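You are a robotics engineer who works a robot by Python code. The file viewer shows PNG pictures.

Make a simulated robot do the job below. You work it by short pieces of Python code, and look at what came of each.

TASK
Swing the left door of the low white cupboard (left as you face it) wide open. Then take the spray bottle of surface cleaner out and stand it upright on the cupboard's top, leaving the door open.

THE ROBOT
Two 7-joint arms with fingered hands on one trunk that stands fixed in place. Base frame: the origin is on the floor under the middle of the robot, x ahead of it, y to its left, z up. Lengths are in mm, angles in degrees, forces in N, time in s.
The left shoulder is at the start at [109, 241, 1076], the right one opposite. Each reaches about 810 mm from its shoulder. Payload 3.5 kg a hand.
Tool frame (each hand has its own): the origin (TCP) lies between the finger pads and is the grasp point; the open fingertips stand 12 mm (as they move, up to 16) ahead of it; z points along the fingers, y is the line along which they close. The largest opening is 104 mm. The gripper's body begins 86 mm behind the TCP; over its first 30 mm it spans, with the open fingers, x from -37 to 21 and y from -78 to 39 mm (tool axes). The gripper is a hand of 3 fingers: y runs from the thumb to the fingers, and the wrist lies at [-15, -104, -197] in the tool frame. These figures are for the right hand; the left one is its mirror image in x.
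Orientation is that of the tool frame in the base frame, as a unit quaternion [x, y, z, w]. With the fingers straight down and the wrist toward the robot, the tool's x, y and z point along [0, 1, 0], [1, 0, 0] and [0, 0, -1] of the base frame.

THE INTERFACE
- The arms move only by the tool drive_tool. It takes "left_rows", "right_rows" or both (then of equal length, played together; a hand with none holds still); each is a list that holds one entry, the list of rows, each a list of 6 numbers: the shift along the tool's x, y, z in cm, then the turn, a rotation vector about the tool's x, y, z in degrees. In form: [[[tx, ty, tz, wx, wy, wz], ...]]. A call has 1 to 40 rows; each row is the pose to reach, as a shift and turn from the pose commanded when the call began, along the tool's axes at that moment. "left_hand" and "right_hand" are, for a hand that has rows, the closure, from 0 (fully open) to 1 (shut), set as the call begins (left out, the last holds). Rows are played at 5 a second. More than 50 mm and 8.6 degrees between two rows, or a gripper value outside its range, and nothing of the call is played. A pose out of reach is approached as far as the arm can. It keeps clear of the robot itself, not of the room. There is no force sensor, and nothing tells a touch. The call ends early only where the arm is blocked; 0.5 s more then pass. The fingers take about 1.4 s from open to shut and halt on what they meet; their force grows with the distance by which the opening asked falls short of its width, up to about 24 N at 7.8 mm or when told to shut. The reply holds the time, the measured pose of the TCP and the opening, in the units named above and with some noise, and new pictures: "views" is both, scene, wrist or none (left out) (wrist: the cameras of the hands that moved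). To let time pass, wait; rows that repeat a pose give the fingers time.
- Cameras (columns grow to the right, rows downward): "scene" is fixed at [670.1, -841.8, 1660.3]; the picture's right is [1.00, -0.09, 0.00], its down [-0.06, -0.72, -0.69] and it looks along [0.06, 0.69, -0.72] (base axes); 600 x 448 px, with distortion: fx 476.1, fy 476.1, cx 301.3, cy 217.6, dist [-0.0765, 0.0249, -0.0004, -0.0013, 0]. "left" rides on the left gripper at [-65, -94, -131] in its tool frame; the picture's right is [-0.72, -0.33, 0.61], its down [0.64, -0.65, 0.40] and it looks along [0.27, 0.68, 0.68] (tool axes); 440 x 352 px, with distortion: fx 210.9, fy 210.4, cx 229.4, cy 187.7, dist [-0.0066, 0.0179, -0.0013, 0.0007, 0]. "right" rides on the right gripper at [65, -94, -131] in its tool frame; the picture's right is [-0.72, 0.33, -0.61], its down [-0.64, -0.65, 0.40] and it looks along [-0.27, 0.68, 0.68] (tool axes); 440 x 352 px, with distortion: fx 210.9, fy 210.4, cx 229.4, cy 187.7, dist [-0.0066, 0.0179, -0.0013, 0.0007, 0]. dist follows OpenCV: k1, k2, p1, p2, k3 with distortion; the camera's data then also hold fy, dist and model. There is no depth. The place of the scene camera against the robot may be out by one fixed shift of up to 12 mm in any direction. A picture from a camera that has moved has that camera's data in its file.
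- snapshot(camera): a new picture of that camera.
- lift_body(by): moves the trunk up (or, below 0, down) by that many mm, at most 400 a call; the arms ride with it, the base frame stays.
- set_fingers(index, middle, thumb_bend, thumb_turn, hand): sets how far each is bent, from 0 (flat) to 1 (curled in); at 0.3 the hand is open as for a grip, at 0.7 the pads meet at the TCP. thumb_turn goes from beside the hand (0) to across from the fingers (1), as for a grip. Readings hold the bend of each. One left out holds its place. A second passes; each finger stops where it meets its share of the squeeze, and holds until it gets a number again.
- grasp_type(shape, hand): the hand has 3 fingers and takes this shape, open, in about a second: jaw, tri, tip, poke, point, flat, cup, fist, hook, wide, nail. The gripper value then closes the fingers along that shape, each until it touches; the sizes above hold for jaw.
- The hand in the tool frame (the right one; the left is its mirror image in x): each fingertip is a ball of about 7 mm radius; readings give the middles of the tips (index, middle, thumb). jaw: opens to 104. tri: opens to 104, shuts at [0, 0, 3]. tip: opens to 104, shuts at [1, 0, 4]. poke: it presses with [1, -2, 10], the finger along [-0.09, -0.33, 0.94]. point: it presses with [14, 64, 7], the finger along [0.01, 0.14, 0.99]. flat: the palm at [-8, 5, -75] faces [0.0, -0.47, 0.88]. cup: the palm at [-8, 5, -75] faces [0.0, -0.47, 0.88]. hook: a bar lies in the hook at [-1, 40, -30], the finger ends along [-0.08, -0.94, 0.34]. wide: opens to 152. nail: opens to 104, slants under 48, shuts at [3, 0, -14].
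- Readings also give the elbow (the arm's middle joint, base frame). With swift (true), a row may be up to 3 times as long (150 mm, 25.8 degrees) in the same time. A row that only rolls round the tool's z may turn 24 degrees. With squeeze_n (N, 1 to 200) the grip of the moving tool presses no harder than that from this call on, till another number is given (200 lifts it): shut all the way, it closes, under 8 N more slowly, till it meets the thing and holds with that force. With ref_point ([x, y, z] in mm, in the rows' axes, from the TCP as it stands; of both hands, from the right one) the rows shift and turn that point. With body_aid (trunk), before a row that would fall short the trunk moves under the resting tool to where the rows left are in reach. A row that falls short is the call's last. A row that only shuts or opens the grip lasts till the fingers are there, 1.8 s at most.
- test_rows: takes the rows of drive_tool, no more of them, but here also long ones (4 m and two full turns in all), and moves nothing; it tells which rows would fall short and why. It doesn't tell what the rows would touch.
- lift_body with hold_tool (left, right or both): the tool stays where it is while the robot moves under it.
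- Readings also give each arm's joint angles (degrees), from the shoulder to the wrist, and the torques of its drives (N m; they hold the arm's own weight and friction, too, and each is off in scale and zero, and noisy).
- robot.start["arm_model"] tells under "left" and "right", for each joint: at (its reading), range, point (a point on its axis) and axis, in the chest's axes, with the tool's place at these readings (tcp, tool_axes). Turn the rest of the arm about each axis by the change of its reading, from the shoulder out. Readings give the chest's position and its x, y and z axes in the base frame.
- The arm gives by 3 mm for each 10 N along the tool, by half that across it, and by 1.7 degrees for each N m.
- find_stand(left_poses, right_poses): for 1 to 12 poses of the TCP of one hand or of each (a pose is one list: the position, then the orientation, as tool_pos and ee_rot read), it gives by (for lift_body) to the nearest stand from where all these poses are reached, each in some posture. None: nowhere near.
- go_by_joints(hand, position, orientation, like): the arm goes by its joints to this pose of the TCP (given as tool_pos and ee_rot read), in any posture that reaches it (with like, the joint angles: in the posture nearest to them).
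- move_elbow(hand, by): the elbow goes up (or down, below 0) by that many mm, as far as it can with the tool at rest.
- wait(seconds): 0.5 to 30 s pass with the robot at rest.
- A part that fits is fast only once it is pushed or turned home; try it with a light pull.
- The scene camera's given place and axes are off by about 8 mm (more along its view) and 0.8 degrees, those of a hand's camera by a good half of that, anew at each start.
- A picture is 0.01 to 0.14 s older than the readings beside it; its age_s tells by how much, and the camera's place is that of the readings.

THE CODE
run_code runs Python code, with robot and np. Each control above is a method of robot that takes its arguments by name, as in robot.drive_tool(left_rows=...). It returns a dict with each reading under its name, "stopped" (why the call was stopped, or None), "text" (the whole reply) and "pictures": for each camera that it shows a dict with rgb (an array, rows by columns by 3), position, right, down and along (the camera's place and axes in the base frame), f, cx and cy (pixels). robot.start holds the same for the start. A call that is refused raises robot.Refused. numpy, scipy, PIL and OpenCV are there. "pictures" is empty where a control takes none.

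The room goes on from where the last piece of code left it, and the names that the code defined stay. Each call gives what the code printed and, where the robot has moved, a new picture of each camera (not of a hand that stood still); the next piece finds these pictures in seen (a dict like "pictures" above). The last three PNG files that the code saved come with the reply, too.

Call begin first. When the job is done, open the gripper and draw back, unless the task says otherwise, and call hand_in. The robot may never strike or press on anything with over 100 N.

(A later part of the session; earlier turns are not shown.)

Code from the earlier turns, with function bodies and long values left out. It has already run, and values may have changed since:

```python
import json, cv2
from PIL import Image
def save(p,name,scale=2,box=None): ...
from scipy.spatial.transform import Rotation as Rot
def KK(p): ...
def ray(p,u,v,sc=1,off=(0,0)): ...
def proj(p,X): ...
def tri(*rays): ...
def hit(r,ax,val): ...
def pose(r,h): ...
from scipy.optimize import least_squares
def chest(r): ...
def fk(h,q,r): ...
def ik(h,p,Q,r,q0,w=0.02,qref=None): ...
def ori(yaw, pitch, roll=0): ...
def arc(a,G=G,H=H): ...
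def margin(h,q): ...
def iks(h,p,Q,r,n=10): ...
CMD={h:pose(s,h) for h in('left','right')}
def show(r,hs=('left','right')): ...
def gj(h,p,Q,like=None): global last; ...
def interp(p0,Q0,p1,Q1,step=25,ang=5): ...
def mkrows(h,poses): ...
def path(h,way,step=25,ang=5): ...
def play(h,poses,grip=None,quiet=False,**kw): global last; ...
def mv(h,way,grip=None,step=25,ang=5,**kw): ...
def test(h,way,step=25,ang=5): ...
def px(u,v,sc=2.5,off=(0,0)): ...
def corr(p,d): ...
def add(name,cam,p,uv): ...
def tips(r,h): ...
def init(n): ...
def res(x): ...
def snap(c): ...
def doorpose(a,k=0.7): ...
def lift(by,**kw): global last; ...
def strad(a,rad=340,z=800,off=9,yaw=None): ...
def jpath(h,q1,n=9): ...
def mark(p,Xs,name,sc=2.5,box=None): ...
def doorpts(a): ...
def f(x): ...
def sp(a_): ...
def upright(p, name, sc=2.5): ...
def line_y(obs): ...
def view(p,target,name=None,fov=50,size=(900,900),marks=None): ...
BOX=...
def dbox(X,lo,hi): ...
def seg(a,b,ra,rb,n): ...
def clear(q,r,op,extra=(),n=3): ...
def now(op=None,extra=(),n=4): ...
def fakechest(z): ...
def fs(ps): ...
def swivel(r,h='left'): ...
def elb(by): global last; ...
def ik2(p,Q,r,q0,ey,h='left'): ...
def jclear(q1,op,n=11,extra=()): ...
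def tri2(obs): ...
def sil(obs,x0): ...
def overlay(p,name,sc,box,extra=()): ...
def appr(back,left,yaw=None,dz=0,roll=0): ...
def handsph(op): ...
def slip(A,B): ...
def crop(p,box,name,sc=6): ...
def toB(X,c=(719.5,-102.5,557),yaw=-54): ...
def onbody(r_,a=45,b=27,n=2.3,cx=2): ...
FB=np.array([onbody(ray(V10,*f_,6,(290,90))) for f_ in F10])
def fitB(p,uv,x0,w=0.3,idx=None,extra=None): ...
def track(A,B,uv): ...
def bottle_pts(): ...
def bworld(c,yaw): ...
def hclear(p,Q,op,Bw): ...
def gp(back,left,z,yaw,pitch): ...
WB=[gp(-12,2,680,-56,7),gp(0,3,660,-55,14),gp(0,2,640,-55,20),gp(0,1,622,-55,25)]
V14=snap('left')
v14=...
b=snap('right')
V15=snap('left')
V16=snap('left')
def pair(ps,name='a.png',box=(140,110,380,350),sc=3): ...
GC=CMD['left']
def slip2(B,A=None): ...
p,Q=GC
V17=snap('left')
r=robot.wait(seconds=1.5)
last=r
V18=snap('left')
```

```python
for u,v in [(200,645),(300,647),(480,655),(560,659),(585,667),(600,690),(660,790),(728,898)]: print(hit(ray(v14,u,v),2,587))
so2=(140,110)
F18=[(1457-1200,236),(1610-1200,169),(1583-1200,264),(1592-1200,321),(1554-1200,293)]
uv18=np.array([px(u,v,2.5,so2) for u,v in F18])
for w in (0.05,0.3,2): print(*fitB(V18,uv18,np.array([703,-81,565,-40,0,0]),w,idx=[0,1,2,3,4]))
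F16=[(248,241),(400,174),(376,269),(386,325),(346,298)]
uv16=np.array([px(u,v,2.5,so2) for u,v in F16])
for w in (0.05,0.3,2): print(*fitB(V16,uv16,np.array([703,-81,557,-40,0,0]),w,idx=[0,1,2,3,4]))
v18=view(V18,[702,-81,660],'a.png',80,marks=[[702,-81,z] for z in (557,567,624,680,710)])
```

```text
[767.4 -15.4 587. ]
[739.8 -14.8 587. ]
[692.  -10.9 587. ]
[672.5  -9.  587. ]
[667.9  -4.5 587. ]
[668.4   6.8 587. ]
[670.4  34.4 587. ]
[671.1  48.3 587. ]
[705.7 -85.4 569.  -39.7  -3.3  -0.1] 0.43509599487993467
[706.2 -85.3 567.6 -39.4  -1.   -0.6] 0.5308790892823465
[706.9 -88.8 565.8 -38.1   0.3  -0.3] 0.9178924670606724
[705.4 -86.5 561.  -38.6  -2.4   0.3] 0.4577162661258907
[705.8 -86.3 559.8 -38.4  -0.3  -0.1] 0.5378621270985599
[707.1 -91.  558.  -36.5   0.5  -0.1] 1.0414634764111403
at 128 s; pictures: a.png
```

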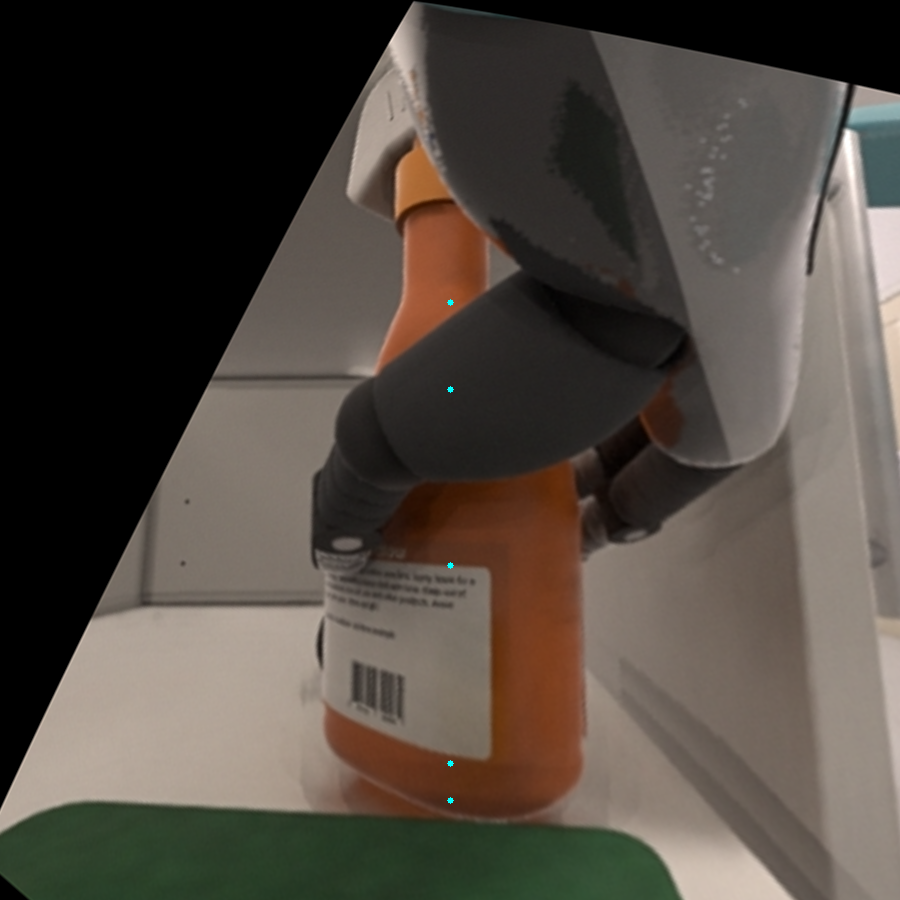

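```python
pH,QH=pose(last,'left')
BT=QH.inv().apply(bworld([703,-81.5,565.5],-39.5)-pH)   # bottle points in the tool frame
BOX['sponge']=([669,-8,556],[768,66,588])
def dsponge(X): return dbox(X,[676,-1,500],[761,59,581])-7
def out_clear(p,Q,op=46):
    Bw=p+Q.apply(BT);hs=handsph(op);Xh=p+Q.apply(np.array([k[1] for k in hs]));Rh=np.array([k[2] for k in hs])
    return dict(b_sp=dsponge(Bw).min(),b_door=dbox(Bw,*BOX['rdoor']).min(),h_door=(dbox(Xh,*BOX['rdoor'])-Rh).min(),b_shelf=dbox(Bw,*BOX['shelf']).min(),b_top=dbox(Bw,*BOX['top']).min(),b_hand=dbox(Bw,*BOX['rhandle']).min())
dirv=np.array([-np.cos(np.radians(54)),np.sin(np.radians(54)),0]);lv=np.array([dirv[1],-dirv[0],0])
p0=np.array([704,-82.3,633.])
res_=[]
for s_ in range(0,181,15):
    best=None
    for yaw in (-55,-58,-61,-64,-67):
        for l in range(-20,16,1):
            cl=out_clear(p0+dirv*s_+lv*l,ori(yaw,25,180));m=min(cl['b_sp']+2,cl['b_door'],cl['h_door'],22)-0.01*abs(l)-0.1*abs(yaw+55)
            if best is None or m>best[0]: best=(m,yaw,l,cl)
    print(s_,best[1],best[2],(p0+dirv*s_+lv*best[2]),{k:round(v) for k,v in best[3].items()})
```

```text
0 -55 12 [713.7 -75.2 633. ] {'b_sp': 31, 'b_door': 42, 'h_door': 22, 'b_shelf': 9, 'b_top': 10, 'b_hand': 73}
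15 -58 11 [704.1 -63.7 633. ] {'b_sp': 18, 'b_door': 39, 'h_door': 20, 'b_shelf': 9, 'b_top': 10, 'b_hand': 76}
30 -55 8 [692.8 -53.3 633. ] {'b_sp': 9, 'b_door': 34, 'h_door': 11, 'b_shelf': 9, 'b_top': 10, 'b_hand': 70}
45 -58 2 [679.2 -44.7 633. ] {'b_sp': 3, 'b_door': 30, 'h_door': 5, 'b_shelf': 9, 'b_top': 10, 'b_hand': 64}
60 -64 -4 [665.5 -36.1 633. ] {'b_sp': 1, 'b_door': 24, 'h_door': 4, 'b_shelf': 9, 'b_top': 10, 'b_hand': 59}
75 -67 -8 [653.4 -26.3 633. ] {'b_sp': 2, 'b_door': 20, 'h_door': 4, 'b_shelf': 9, 'b_top': 10, 'b_hand': 56}
90 -67 -12 [641.4 -16.5 633. ] {'b_sp': 5, 'b_door': 17, 'h_door': 7, 'b_shelf': 9, 'b_top': 10, 'b_hand': 55}
105 -67 -18 [627.7  -7.9 633. ] {'b_sp': 11, 'b_door': 13, 'h_door': 16, 'b_shelf': 9, 'b_top': 10, 'b_hand': 53}
120 -67 -19 [618.1   3.6 633. ] {'b_sp': 16, 'b_door': 18, 'h_door': 27, 'b_shelf': 9, 'b_top': 10, 'b_hand': 59}
135 -55 -20 [608.5  15.2 633. ] {'b_sp': 20, 'b_door': 30, 'h_door': 35, 'b_shelf': 9, 'b_top': 10, 'b_hand': 70}
150 -55 -10 [607.7  33.2 633. ] {'b_sp': 20, 'b_door': 48, 'h_door': 53, 'b_shelf': 9, 'b_top': 10, 'b_hand': 87}
165 -55 0 [607.   51.2 633. ] {'b_sp': 21, 'b_door': 65, 'h_door': 71, 'b_shelf': 9, 'b_top': 10, 'b_hand': 105}
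180 -55 0 [598.2  63.3 633. ] {'b_sp': 30, 'b_door': 77, 'h_door': 84, 'b_shelf': 9, 'b_top': 10, 'b_hand': 115}
at 128 s; pictures: none, as the robot has not moved
```

```python
def outpose(s_,l,yaw,lean,dz=0):
    return p0+dirv*s_+lv*l+[0,0,dz],Rot.from_rotvec(dirv*np.radians(lean))*ori(yaw,25,180)
print((outpose(0,0,-55,10)[1]*ori(-55,25,180).inv()).apply([0,0,-60])@lv)
for lean in (8,12,15):
  print('lean',lean)
  for s_ in range(15,136,15):
    best=None
    for yaw in (-55,-60,-64):
        for l in range(-20,16,1):
            cl=out_clear(*outpose(s_,l,yaw,lean,3));m=min(cl['b_sp']+2,cl['b_door'],cl['h_door'],22)-0.01*abs(l)-0.1*abs(yaw+55)
            if best is None or m>best[0]: best=(m,yaw,l,cl)
    print(s_,best[1],best[2],{k:round(v) for k,v in best[3].items()})
```

```text
-10.418890660015817
lean 8
15 -55 13 {'b_sp': 23, 'b_door': 46, 'h_door': 22, 'b_shelf': 9, 'b_top': 5, 'b_hand': 73}
30 -55 10 {'b_sp': 12, 'b_door': 35, 'h_door': 15, 'b_shelf': 9, 'b_top': 5, 'b_hand': 67}
45 -64 1 {'b_sp': 8, 'b_door': 24, 'h_door': 11, 'b_shelf': 9, 'b_top': 6, 'b_hand': 59}
60 -64 -2 {'b_sp': 5, 'b_door': 19, 'h_door': 8, 'b_shelf': 9, 'b_top': 6, 'b_hand': 56}
75 -64 -6 {'b_sp': 6, 'b_door': 15, 'h_door': 8, 'b_shelf': 9, 'b_top': 6, 'b_hand': 54}
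90 -64 -9 {'b_sp': 8, 'b_door': 14, 'h_door': 10, 'b_shelf': 9, 'b_top': 6, 'b_hand': 54}
105 -60 -13 {'b_sp': 11, 'b_door': 13, 'h_door': 17, 'b_shelf': 9, 'b_top': 6, 'b_hand': 56}
120 -55 -16 {'b_sp': 16, 'b_door': 18, 'h_door': 25, 'b_shelf': 9, 'b_top': 6, 'b_hand': 61}
135 -55 -13 {'b_sp': 21, 'b_door': 30, 'h_door': 39, 'b_shelf': 9, 'b_top': 7, 'b_hand': 72}
lean 12
15 -55 11 {'b_sp': 26, 'b_door': 41, 'h_door': 22, 'b_shelf': 8, 'b_top': 5, 'b_hand': 67}
30 -55 11 {'b_sp': 14, 'b_door': 33, 'h_door': 17, 'b_shelf': 8, 'b_top': 5, 'b_hand': 65}
45 -64 2 {'b_sp': 11, 'b_door': 22, 'h_door': 12, 'b_shelf': 8, 'b_top': 7, 'b_hand': 57}
60 -55 2 {'b_sp': 6, 'b_door': 16, 'h_door': 9, 'b_shelf': 8, 'b_top': 5, 'b_hand': 56}
75 -64 -4 {'b_sp': 8, 'b_door': 14, 'h_door': 11, 'b_shelf': 8, 'b_top': 7, 'b_hand': 53}
90 -64 -7 {'b_sp': 10, 'b_door': 12, 'h_door': 13, 'b_shelf': 8, 'b_top': 7, 'b_hand': 53}
105 -60 -9 {'b_sp': 12, 'b_door': 13, 'h_door': 20, 'b_shelf': 8, 'b_top': 6, 'b_hand': 57}
120 -55 -12 {'b_sp': 17, 'b_door': 18, 'h_door': 28, 'b_shelf': 8, 'b_top': 6, 'b_hand': 62}
135 -55 -8 {'b_sp': 20, 'b_door': 31, 'h_door': 43, 'b_shelf': 8, 'b_top': 6, 'b_hand': 74}
lean 15
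15 -55 10 {'b_sp': 29, 'b_door': 38, 'h_door': 22, 'b_shelf': 7, 'b_top': 5, 'b_hand': 63}
30 -55 11 {'b_sp': 17, 'b_door': 30, 'h_door': 18, 'b_shelf': 7, 'b_top': 5, 'b_hand': 62}
45 -64 3 {'b_sp': 12, 'b_door': 20, 'h_door': 14, 'b_shelf': 8, 'b_top': 8, 'b_hand': 55}
60 -55 3 {'b_sp': 8, 'b_door': 14, 'h_door': 10, 'b_shelf': 7, 'b_top': 5, 'b_hand': 54}
75 -64 -3 {'b_sp': 10, 'b_door': 12, 'h_door': 12, 'b_shelf': 8, 'b_top': 8, 'b_hand': 51}
90 -60 -4 {'b_sp': 9, 'b_door': 12, 'h_door': 16, 'b_shelf': 7, 'b_top': 7, 'b_hand': 53}
105 -55 -7 {'b_sp': 11, 'b_door': 13, 'h_door': 20, 'b_shelf': 7, 'b_top': 5, 'b_hand': 57}
120 -55 -9 {'b_sp': 16, 'b_door': 18, 'h_door': 30, 'b_shelf': 7, 'b_top': 6, 'b_hand': 62}
135 -55 -6 {'b_sp': 20, 'b_door': 30, 'h_door': 44, 'b_shelf': 7, 'b_top': 7, 'b_hand': 73}
at 128 s; pictures: none, as the robot has not moved
```

```python
WO=[outpose(*k) for k in [(10,8,-57,6,1),(25,9,-60,10,1.5),(45,2,-62,10,1.5),(60,-1,-62,10,1.5),(75,-4.5,-62,10,1.5),(90,-7.5,-62,10,1.5),(105,-10,-61,10,1.5),(120,-12,-58,10,1.5),(140,-10,-54,8,1.5),(170,-12,-48,2,1)]]
q=np.array(last['left_joint angles'])
for pp,QQ in WO:
    q,e=ik('left',pp,QQ,last,q,0.05,q);P,_=fk('left',q,last);print(pp,q.round(),round(e,1),P[3].round(),clear(q,last,46,n=3),{k:round(v) for k,v in out_clear(pp,QQ).items()})
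test('left',WO,step=8,ang=2)
r=mv('left',WO[:3],step=5,ang=1.5);now();print(r['left_fingertips'],{k:round(v) for k,v in out_clear(*pose(r,'left')).items()})
V19=snap('left');slip2(V19,V18);v19=view(V19,[660,-30,620],'a.png',100);b=snap('right');save(b,'b.png',7,(0,90,140,220))
```

```text
[704.6 -69.5 634. ] [ 83.   3. -42.  43. -71.  74.  24.] 0.1 [447. 238. 748.] [(20, 'rdoor', 'fing'), (24, 'top', 'wrist'), (34, 'sponge', 'cam')] {'b_sp': 28, 'b_door': 47, 'h_door': 20, 'b_shelf': 8, 'b_top': 7, 'b_hand': 71}
[696.6 -56.8 634.5] [ 84.   3. -43.  37. -66.  80.  20.] 0.1 [450. 238. 754.] [(18, 'rdoor', 'fing'), (27, 'top', 'fore'), (28, 'shelf', 'cam')] {'b_sp': 17, 'b_door': 37, 'h_door': 18, 'b_shelf': 7, 'b_top': 7, 'b_hand': 67}
[679.2 -44.7 634.5] [ 82.   8. -45.  45. -63.  80.  22.] 0.0 [442. 261. 742.] [(11, 'rdoor', 'fing'), (27, 'shelf', 'cam'), (35, 'top', 'wrist')] {'b_sp': 9, 'b_door': 23, 'h_door': 11, 'b_shelf': 7, 'b_top': 7, 'b_hand': 59}
[667.9 -34.3 634.5] [ 79.  12. -46.  53. -62.  78.  25.] 0.0 [433. 281. 732.] [(8, 'rdoor', 'fing'), (27, 'shelf', 'cam'), (35, 'sponge', 'thumb')] {'b_sp': 6, 'b_door': 17, 'h_door': 8, 'b_shelf': 7, 'b_top': 7, 'b_hand': 56}
[656.3 -24.3 634.5] [ 78.  15. -47.  59. -60.  76.  26.] 0.0 [425. 300. 726.] [(8, 'rdoor', 'fing'), (27, 'shelf', 'cam'), (33, 'sponge', 'thumb')] {'b_sp': 7, 'b_door': 14, 'h_door': 8, 'b_shelf': 7, 'b_top': 7, 'b_hand': 54}
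[645.  -13.9 634.5] [ 76.  19. -48.  64. -59.  75.  28.] 0.0 [417. 317. 721.] [(11, 'rdoor', 'fing'), (27, 'shelf', 'cam'), (33, 'sponge', 'thumb')] {'b_sp': 8, 'b_door': 13, 'h_door': 11, 'b_shelf': 7, 'b_top': 7, 'b_hand': 54}
[634.2  -3.2 634.5] [ 74.  22. -49.  70. -58.  72.  29.] 0.0 [406. 336. 717.] [(19, 'rdoor', 'fing'), (20, 'ldoor', 'elbow'), (27, 'shelf', 'cam')] {'b_sp': 11, 'b_door': 14, 'h_door': 19, 'b_shelf': 7, 'b_top': 8, 'b_hand': 57}
[623.8   7.7 634.5] [ 71.  27. -49.  78. -58.  67.  32.] 0.0 [391. 358. 713.] [(2, 'ldoor', 'elbow'), (29, 'rdoor', 'fing'), (29, 'shelf', 'cam')] {'b_sp': 15, 'b_door': 19, 'h_door': 29, 'b_shelf': 7, 'b_top': 8, 'b_hand': 63}
[613.6  25.1 634.5] [ 68.  33. -49.  87. -60.  61.  36.] 0.0 [372. 385. 712.] [(-20, 'ldoor', 'elbow'), (27, 'top', 'wrist'), (39, 'shelf', 'cam')] {'b_sp': 21, 'b_door': 36, 'h_door': 45, 'b_shelf': 7, 'b_top': 8, 'b_hand': 78}
[594.4  48.2 634. ] [ 64.  41. -49. 101. -67.  50.  42.] 0.0 [342. 424. 718.] [(-50, 'ldoor', 'elbow'), (33, 'top', 'wrist'), (60, 'sponge', 'thumb')] {'b_sp': 34, 'b_door': 63, 'h_door': 68, 'b_shelf': 9, 'b_top': 9, 'b_hand': 102}
every row is in reach
left fingertips at the last pose, as now bent (base frame): [[571.0, 28.0, 628.0], [577.0, 24.0, 643.0], [617.0, 68.0, 630.0]]
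t 132.1 stopped None
left pos [678.9, -45.4, 635.5] rot [0.741, -0.388, 0.426, 0.346] open 40.8 elb [439.1, 257.1, 734.2] 
   q [80.3, 6.4, -39.5, 45.9, -68.2, 81.6, 24.2] tq [11.4, -3.31, 4.66, 6.01, 1.96, -0.1, -0.21]
   err [-0.3 -0.7  1. ] ang [-0.   0.7 -0. ]
clear [(13, 'rdoor', 'fing'), (28, 'shelf', 'cam'), (34, 'top', 'wrist'), (39, 'sponge', 'thumb')]
[[-6.7, 30.0, 3.7], [10.1, 29.5, 4.2], [-0.8, -30.8, 2.9]] {'b_sp': 10, 'b_door': 22, 'h_door': 10, 'b_shelf': 8, 'b_top': 6, 'b_hand': 58}
slip [(0, 2, 0.91), (1, 2, 0.96), (0, 2, 0.92)]
at 132 s; pictures: scene, left, a.png, b.png
```

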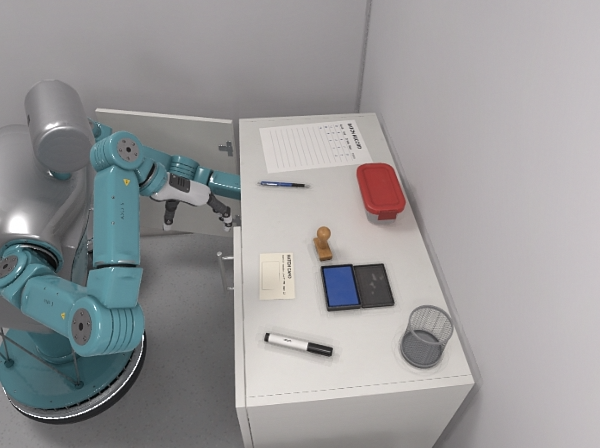

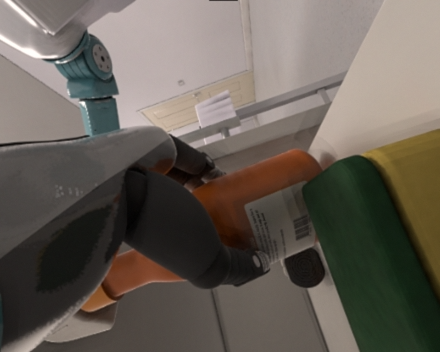

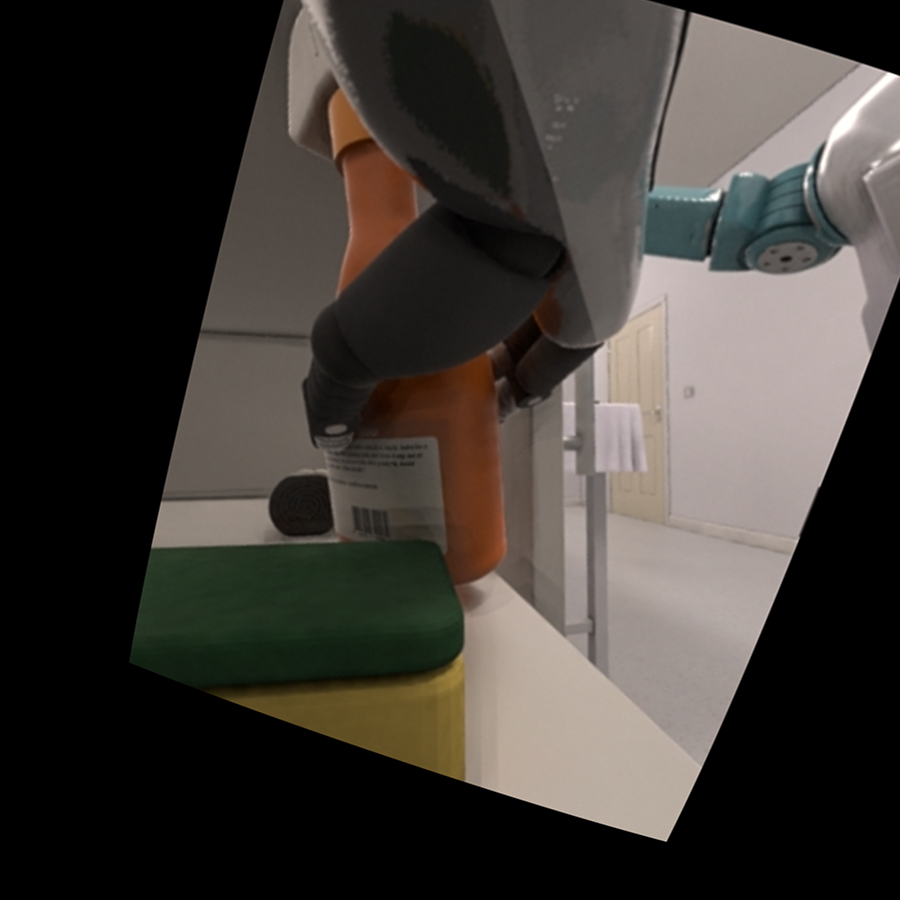

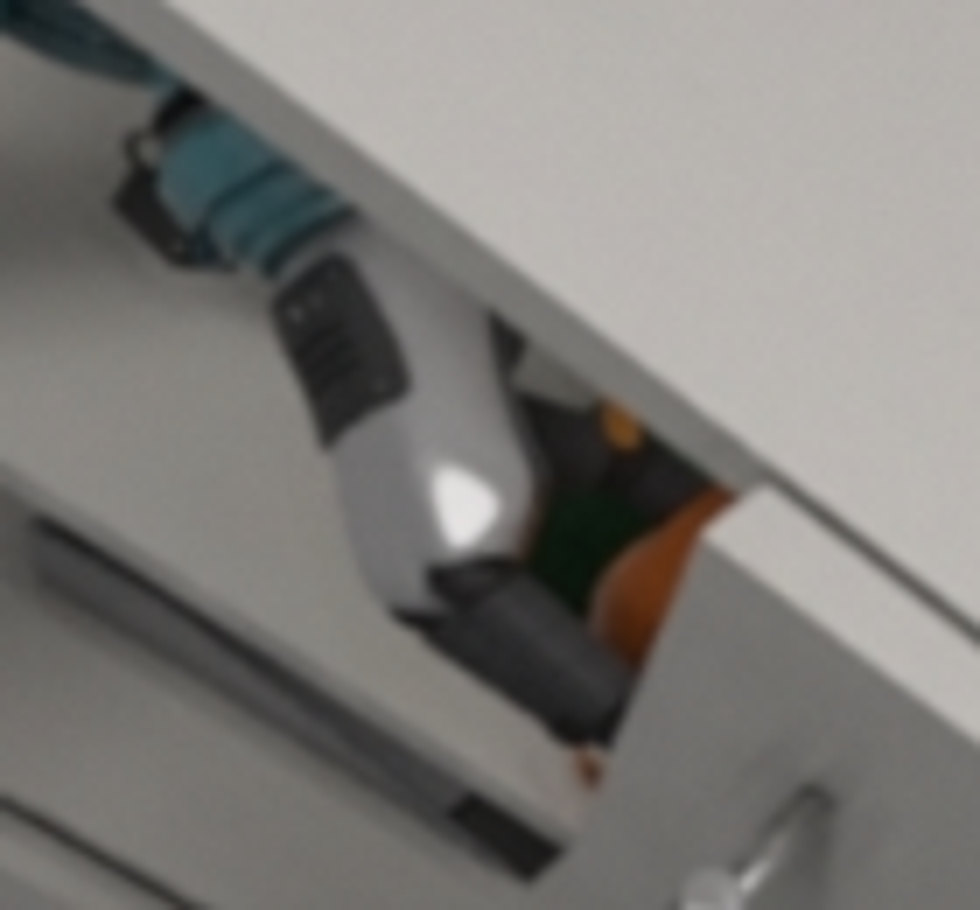

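```python
r=mv('left',WO[3:5],step=5,ang=1.5);now();print(r['left_fingertips'],{k:round(v) for k,v in out_clear(*pose(r,'left')).items()})
V20=snap('left');slip2(V20,V18);b1=snap('right')
r=mv('left',WO[5:7],step=5,ang=1.5);now();print(r['left_fingertips'],{k:round(v) for k,v in out_clear(*pose(r,'left')).items()})
V21=snap('left');slip2(V21,V18);b2=snap('right')
pair([V20,V21],box=(140,90,440,350),sc=2.5);pair([b1,b2],'b.png',box=(0,90,140,220),sc=5)
```

```text
t 134.3 stopped None
left pos [655.0, -23.7, 635.7] rot [0.741, -0.387, 0.426, 0.345] open 40.5 elb [416.1, 289.9, 714.2] 
   q [74.6, 12.6, -39.1, 59.4, -67.8, 79.9, 29.3] tq [10.67, -2.99, 5.24, 5.72, 1.98, -0.19, -0.27]
   err [-1.3  0.6  1.2] ang [0.  0.6 0.1]
clear [(11, 'rdoor', 'fing'), (29, 'shelf', 'cam'), (33, 'top', 'wrist'), (35, 'sponge', 'thumb')]
[[-6.7, 30.0, 3.7], [10.1, 29.5, 4.2], [-0.8, -30.8, 2.9]] {'b_sp': 7, 'b_door': 14, 'h_door': 9, 'b_shelf': 8, 'b_top': 6, 'b_hand': 54}
slip [(0, 2, 0.94), (1, 1, 0.97), (0, 1, 0.87)]
t 136.2 stopped None
left pos [634.1, -2.6, 635.7] rot [0.745, -0.379, 0.429, 0.341] open 40.5 elb [396.7, 319.2, 700.9] 
   q [69.4, 18.2, -38.0, 70.3, -67.3, 77.7, 32.9] tq [9.73, -2.08, 5.83, 5.99, 1.94, -0.53, -0.25]
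   err [-0.1  0.6  1.2] ang [-0.2  0.6  0.3]
clear [(22, 'rdoor', 'fing'), (28, 'shelf', 'cam'), (34, 'top', 'wrist'), (36, 'sponge', 'thumb')]
[[-6.7, 30.0, 3.7], [10.1, 29.5, 4.2], [-1.7, -30.6, 2.0]] {'b_sp': 11, 'b_door': 14, 'h_door': 20, 'b_shelf': 8, 'b_top': 6, 'b_hand': 57}
slip [(1, 1, 0.95), (2, 1, 0.98), (1, 0, 0.9)]
at 136 s; pictures: scene, left, a.png, b.png
```

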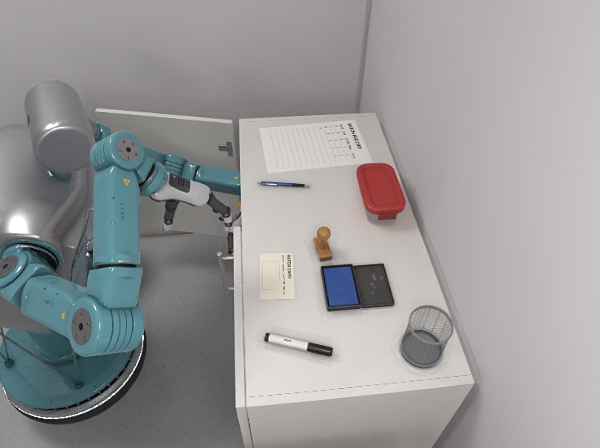

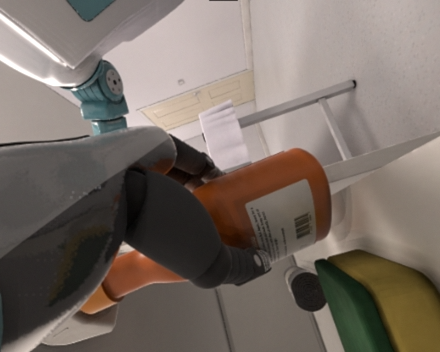

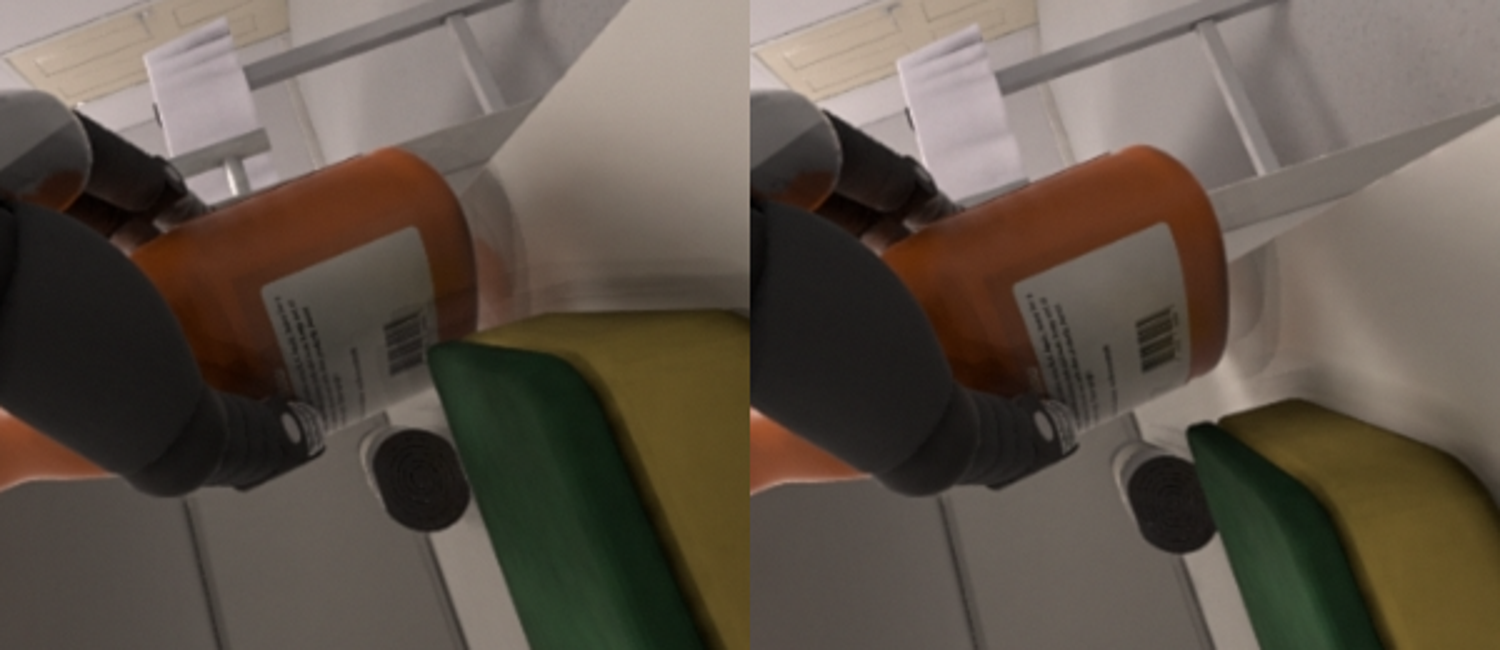

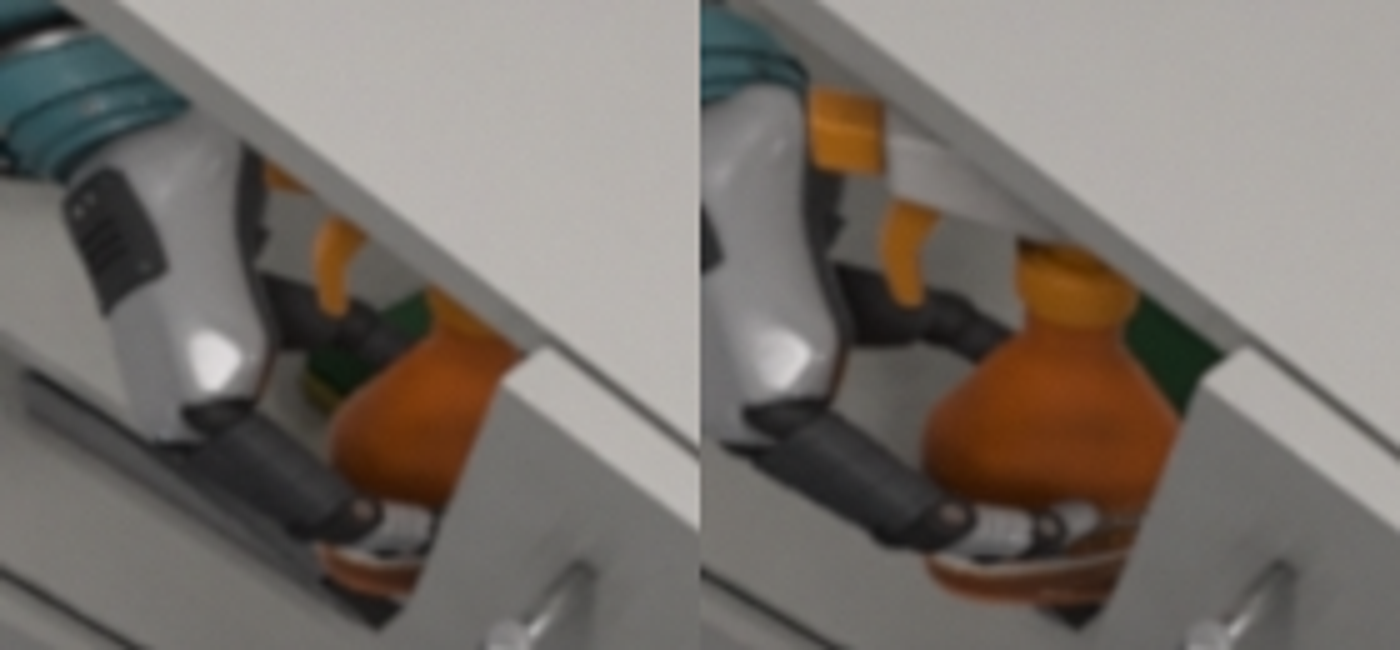

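```python
swivel(last)
r=elb(-25)
WO2=[outpose(120,-12,-58,10,1.5),outpose(138,-12,-52,7,1),(np.array([592,32,632.]),ori(-42,25,180)),(np.array([555,40,630.]),ori(-33,25,180)),(np.array([535,45,640.]),ori(-28,25,180))]
q=np.array(last['left_joint angles'])
for pp,QQ in WO2:
    q,e=ik2(pp,QQ,last,q,310);P,_=fk('left',q,last);print(pp,q.round(),round(e,1),P[3].round(),clear(q,last,46,n=3),{k:round(v) for k,v in out_clear(pp,QQ).items()})
```

```text
-40 [377.9 227.7 668.6]
-30 [380.4 252.5 670.6]
-20 [384.6 276.3 676.5]
-10 [390.1 298.6 686.2]
0 [397.  318.7 699.4]
10 [404.9 335.9 715.7]
20 [413.6 349.6 734.6]
30 [423.  359.6 755.5]
40 [432.6 365.4 777.7]
t 137.1 stopped None
left pos [633.2, -1.7, 636.4] rot [0.744, -0.38, 0.43, 0.342] open 40.2 elb [386.3, 278.5, 678.8] 
   q [64.3, 9.8, -22.2, 70.6, -81.6, 87.8, 35.8] tq [9.86, -2.18, 3.37, 6.21, 1.89, -0.68, -0.18]
clear [(21, 'rdoor', 'fing'), (29, 'shelf', 'cam'), (33, 'top', 'wrist'), (37, 'sponge', 'thumb')]
[623.8   7.7 634.5] [ 62.  16. -27.  78. -78.  81.  38.] 0.0 [371. 310. 673.] [(29, 'rdoor', 'fing'), (29, 'shelf', 'cam'), (33, 'top', 'wrist')] {'b_sp': 15, 'b_door': 19, 'h_door': 29, 'b_shelf': 7, 'b_top': 8, 'b_hand': 63}
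[613.2  22.3 634. ] [ 54.  15. -19.  90. -87.  80.  45.] 0.0 [339. 310. 650.] [(26, 'top', 'wrist'), (41, 'rdoor', 'fing'), (44, 'shelf', 'cam')] {'b_sp': 20, 'b_door': 34, 'h_door': 41, 'b_shelf': 7, 'b_top': 8, 'b_hand': 76}
[592.  32. 632.] [  43.   15.  -15.  108. -102.   75.   52.] 0.0 [288. 310. 626.] [(49, 'top', 'wrist'), (50, 'rdoor', 'fing'), (62, 'sponge', 'thumb')] {'b_sp': 33, 'b_door': 50, 'h_door': 50, 'b_shelf': 8, 'b_top': 11, 'b_hand': 88}
[555.  40. 630.] [  31.   14.  -14.  122. -112.   70.   60.] 0.0 [229. 310. 611.] [(72, 'rdoor', 'fing'), (83, 'shelf', 'thumb'), (88, 'ldoor', 'elbow')] {'b_sp': 69, 'b_door': 64, 'h_door': 72, 'b_shelf': 32, 'b_top': 27, 'b_hand': 98}
[535.  45. 640.] [  25.   14.  -14.  130. -119.   68.   67.] 0.0 [201. 310. 608.] [(87, 'rdoor', 'fing'), (95, 'ldoor', 'elbow'), (97, 'rhandle', 'fing')] {'b_sp': 89, 'b_door': 77, 'h_door': 87, 'b_shelf': 53, 'b_top': 44, 'b_hand': 104}
at 137 s; pictures: scene
```

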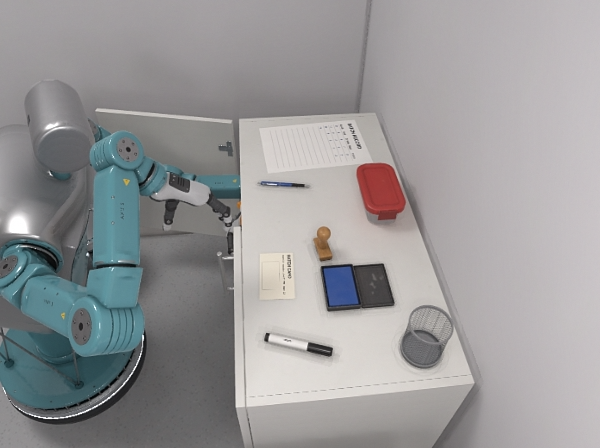

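```python
def ldoor_gap():
    return [k for k in clear(last['left_joint angles'],last,46,n=10) if k[1]=='ldoor'][0][0]
for w in WO2[:4]:
    r=mv('left',[w],step=7,ang=2,quiet=True);print(r['left_tool_pos'],r['left_elbow'],r['left_joint angles'],r['left_opening'],'ldoor',ldoor_gap())
    if r['stopped'] or ldoor_gap()<35 or r['left_opening']<37: break
now();V22=snap('left');slip2(V22,V18);b2=snap('right');save(b2,'b.png',2.5)
```

```text
err [-1.5 -0.4  0.7] ang [-0.1  0.3 -0.2]
[622.3, 7.3, 635.2] [368.0, 299.0, 669.6] [60.7, 13.5, -23.1, 78.0, -80.6, 84.0, 39.2] 40.2 ldoor 63
   err [-1.8  0.8  0.1] ang [-0.2  0.2 -0.1]
[611.4, 23.1, 634.1] [340.7, 323.4, 652.8] [54.4, 17.4, -21.9, 90.2, -84.6, 77.9, 44.7] 40.3 ldoor 50
   err [-1.4  0.8  0.8] ang [-0.2  0.2  0.1]
[590.6, 32.8, 632.8] [293.9, 339.5, 638.6] [44.9, 21.7, -21.8, 108.1, -97.2, 67.5, 54.2] 40.3 ldoor 40
   err [-1.7  0.2  0. ] ang [-0.1  0.2  0.1]
[553.3, 40.2, 630.0] [243.8, 350.1, 625.6] [33.4, 23.7, -20.4, 122.5, -108.8, 60.4, 64.6] 40.4 ldoor 44
clear [(44, 'ldoor', 'elbow'), (74, 'rdoor', 'fing'), (85, 'shelf', 'thumb'), (94, 'rhandle', 'fing')]
slip [(1, 1, 0.95), (4, 0, 0.98), (3, 1, 0.86)]
at 143 s; pictures: scene, left, b.png
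```

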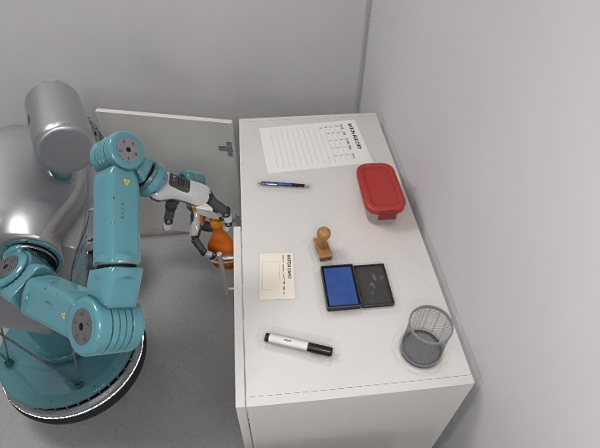

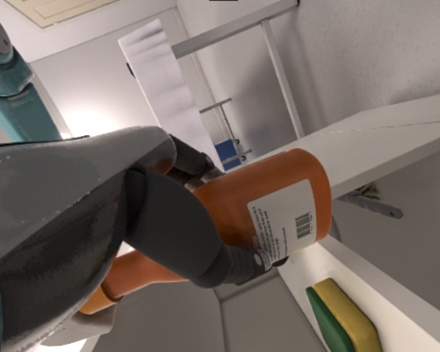

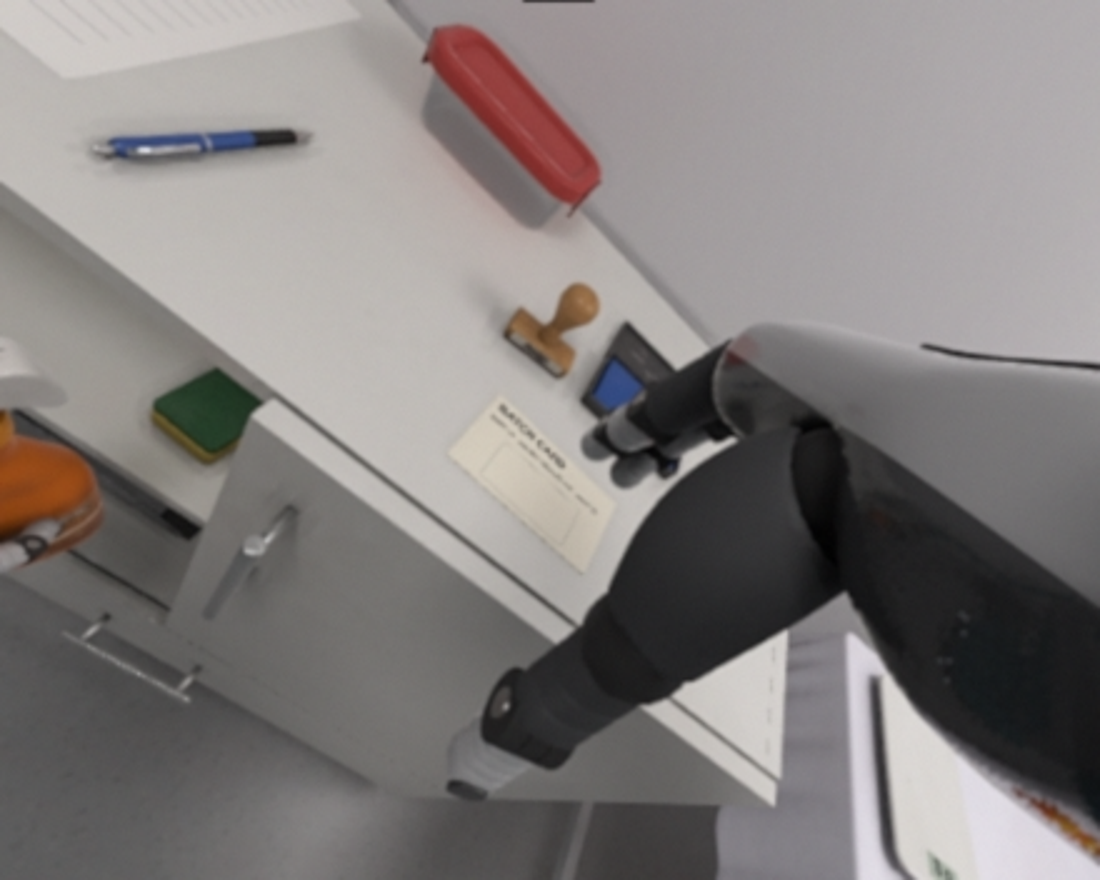

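```python
r=mv('left',[(np.array([535,42,632.]),ori(-29,25,180))],step=6,ang=2);now()
for by in (60,80,80,70):
    r=robot.lift_body(by=by);last=r
    for h in CMD: CMD[h]=pose(r,h)
    print(r['stopped'],r['left_tool_pos'],r['left_ee_rot'],r['left_elbow'],r['left_joint angles'],r['left_opening'],'ldoor',ldoor_gap(),{k:round(v) for k,v in out_clear(*pose(r,'left')).items()})
    V23=snap('left');slip2(V23,V18)
    if r['stopped'] or ldoor_gap()<25 or r['left_opening']<37: break
show(last)
```

```text
t 144.5 stopped None
left pos [533.8, 42.6, 632.7] rot [0.817, -0.211, 0.519, 0.134] open 40.5 elb [213.9, 353.4, 622.8] 
   q [28.0, 23.5, -20.0, 129.0, -115.9, 58.5, 69.9] tq [4.45, -1.53, 2.73, 6.92, 0.94, -1.88, -0.25]
   err [-1.2  0.6  0.7] ang [0.1 0.1 0. ]
clear [(51, 'ldoor', 'elbow'), (87, 'rdoor', 'fing'), (97, 'rhandle', 'fing'), (101, 'shelf', 'thumb')]
None [534.9, 42.7, 691.5] [0.817, -0.211, 0.519, 0.136] [208.9, 345.2, 683.0] [27.6, 22.1, -20.1, 122.9, -113.6, 59.1, 67.8] 40.4 ldoor 59 {'b_sp': 100, 'b_door': 74, 'h_door': 86, 'b_shelf': 85, 'b_top': 44, 'b_hand': 102}
slip [(0, 4, 0.92), (3, 2, 0.96), (2, 2, 0.83)]
None [533.7, 43.1, 772.2] [0.818, -0.211, 0.518, 0.136] [206.2, 348.1, 777.0] [28.5, 23.3, -23.1, 115.3, -109.9, 56.6, 66.5] 40.4 ldoor 56 {'b_sp': 152, 'b_door': 75, 'h_door': 87, 'b_shelf': 157, 'b_top': 38, 'b_hand': 102}
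slip [(0, 4, 0.92), (3, 2, 0.97), (1, 1, 0.84)]
None [534.9, 43.3, 851.1] [0.819, -0.211, 0.516, 0.136] [203.9, 357.1, 870.4] [30.3, 25.5, -27.8, 108.1, -105.4, 52.8, 65.1] 40.1 ldoor 60 {'b_sp': 218, 'b_door': 75, 'h_door': 95, 'b_shelf': 233, 'b_top': 33, 'b_hand': 104}
slip [(1, 3, 0.92), (4, 1, 0.97), (2, 1, 0.8)]
None [534.1, 41.4, 922.2] [0.819, -0.211, 0.516, 0.136] [204.8, 366.0, 962.2] [32.4, 27.2, -32.7, 102.4, -100.9, 49.0, 63.5] 40.0 ldoor 110 {'b_sp': 284, 'b_door': 84, 'h_door': 132, 'b_shelf': 302, 'b_top': 52, 'b_hand': 129}
slip [(1, 3, 0.9), (4, 1, 0.95), (2, 2, 0.8)]
t 150.5 stopped None
left pos [534.1, 41.4, 922.2] rot [0.819, -0.211, 0.516, 0.136] open 40.0 elb [204.8, 366.0, 962.2] 
   q [32.4, 27.2, -32.7, 102.4, -100.9, 49.0, 63.5] tq [8.04, -0.56, 5.85, 7.07, 0.87, -1.62, -0.19]
right pos [538.5, -183.2, 1260.1] rot [0.707, 0.707, 0.0, 0.001] open 103.7 elb [336.8, -366.2, 1254.2] 
   q [104.9, 28.3, -47.0, 90.5, 61.4, -115.0, 45.6] tq [14.07, -2.05, 4.8, -0.03, -0.09, 0.21, 0.06]
at 150 s; pictures: scene, right, left
```

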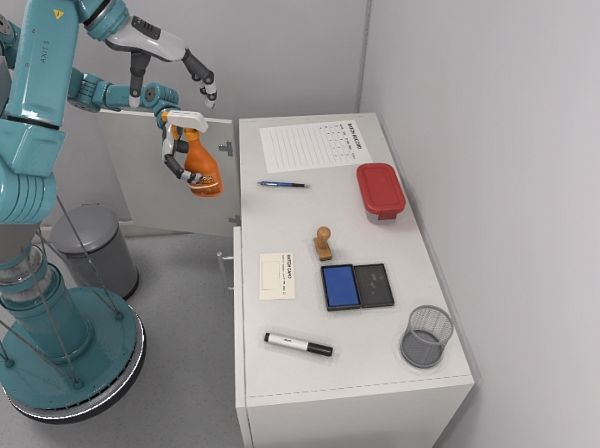

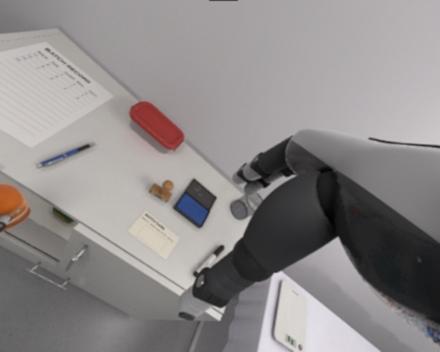

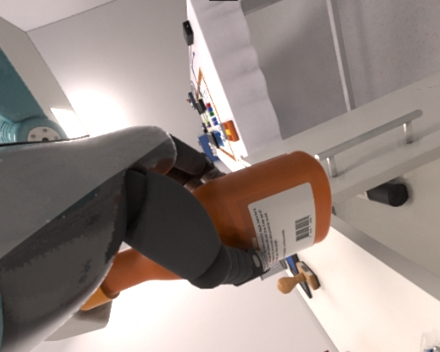

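```python
c=snap('scene');V24=snap('left')
view(c,[535,42,960],'a.png',18);v24=view(V24,[535,42,950],'b.png',80,marks=[[535,42,z] for z in (855,922,980,1020)])
save(V24,'c.png',6,(220,140,350,280))
```

```text
at 150 s; pictures: a.png, b.png, c.png
```

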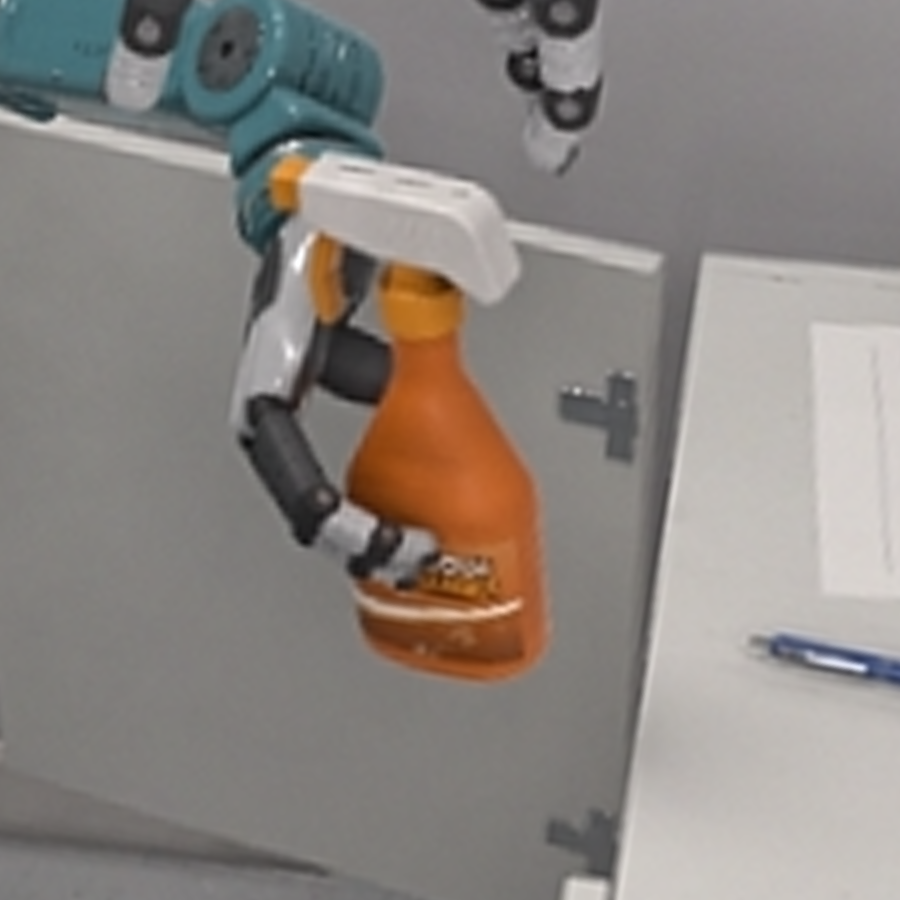

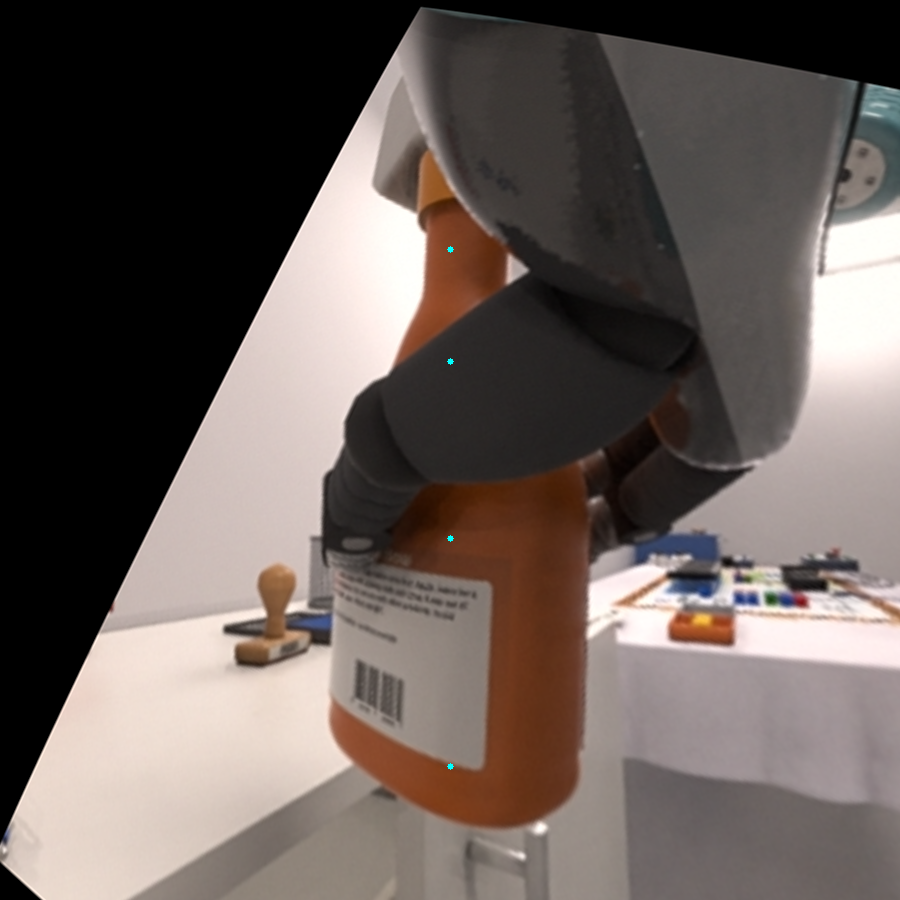

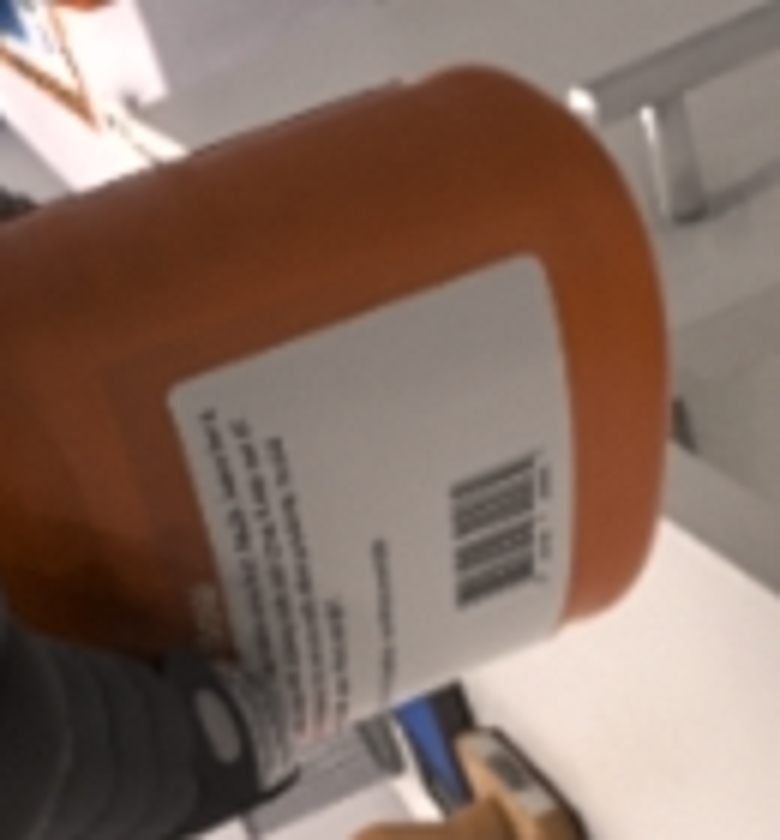

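```python
F24=[(168,391),(536,252),(449,484),(459,608),(378,541)]
uv24=np.array([px(u,v,6,(220,140)) for u,v in F24])
xi=np.array([535,42,855,-14,0,0.])
for w in (0.02,0.1): print(*fitB(V24,uv24,xi,w,idx=[0,1,2,3,4]))
vs=view(c,[535,42,960],None,18)
col,e=tri(ray(vs,422,325),ray(v24,467,222));print('collar bottom',col,e)
def fit2(p,uv,extra,x0):
    def tf(x,X): return x[:3]+(Rot.from_rotvec(np.radians([x[4],x[5],0]))*Rot.from_euler('z',x[3],degrees=True)).apply(X)
    def f(x):
        e=[(proj(p,tf(x,FB[:5]))-uv).ravel()]
        for q_,X,u in extra: e.append((proj(q_,tf(x,np.array([X],float)))[0]-u)*0.3)
        return np.concatenate(e)
    o_=least_squares(f,x0);return o_.x,o_.fun
x24,e=fit2(V24,uv24,[(v24,[0,0,163],[467,222])],xi);print(x24,e)
x18,e=fit2(V18,uv18,[(v18,[0,0,163],[444,220])],np.array([703,-81,565,-40,0,0.]));print(x18,e)
```

```text
[540.4  39.7 858.3 -16.8  -3.9  -5.6] 0.20249533599502162
[540.5  39.7 857.9 -16.7  -3.3  -5.4] 0.28256917222758754
collar bottom [ 523.2   50.  1018.7] [3.1 3.1]
[539.9  40.  858.8 -17.1  -4.5  -5.9] [-0.1  0.   0.2 -0.   0.2  0.  -0.5  0.3  0.1 -0.4 -0.2  0.1]
[705.2 -84.3 570.3 -40.6  -4.9  -0.4] [ 0.3 -0.5  0.6 -0.8 -0.3  1.4 -0.6  0.1 -0.3 -0.4 -0.5  0.3]
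at 150 s; pictures: none, as the robot has not moved
```

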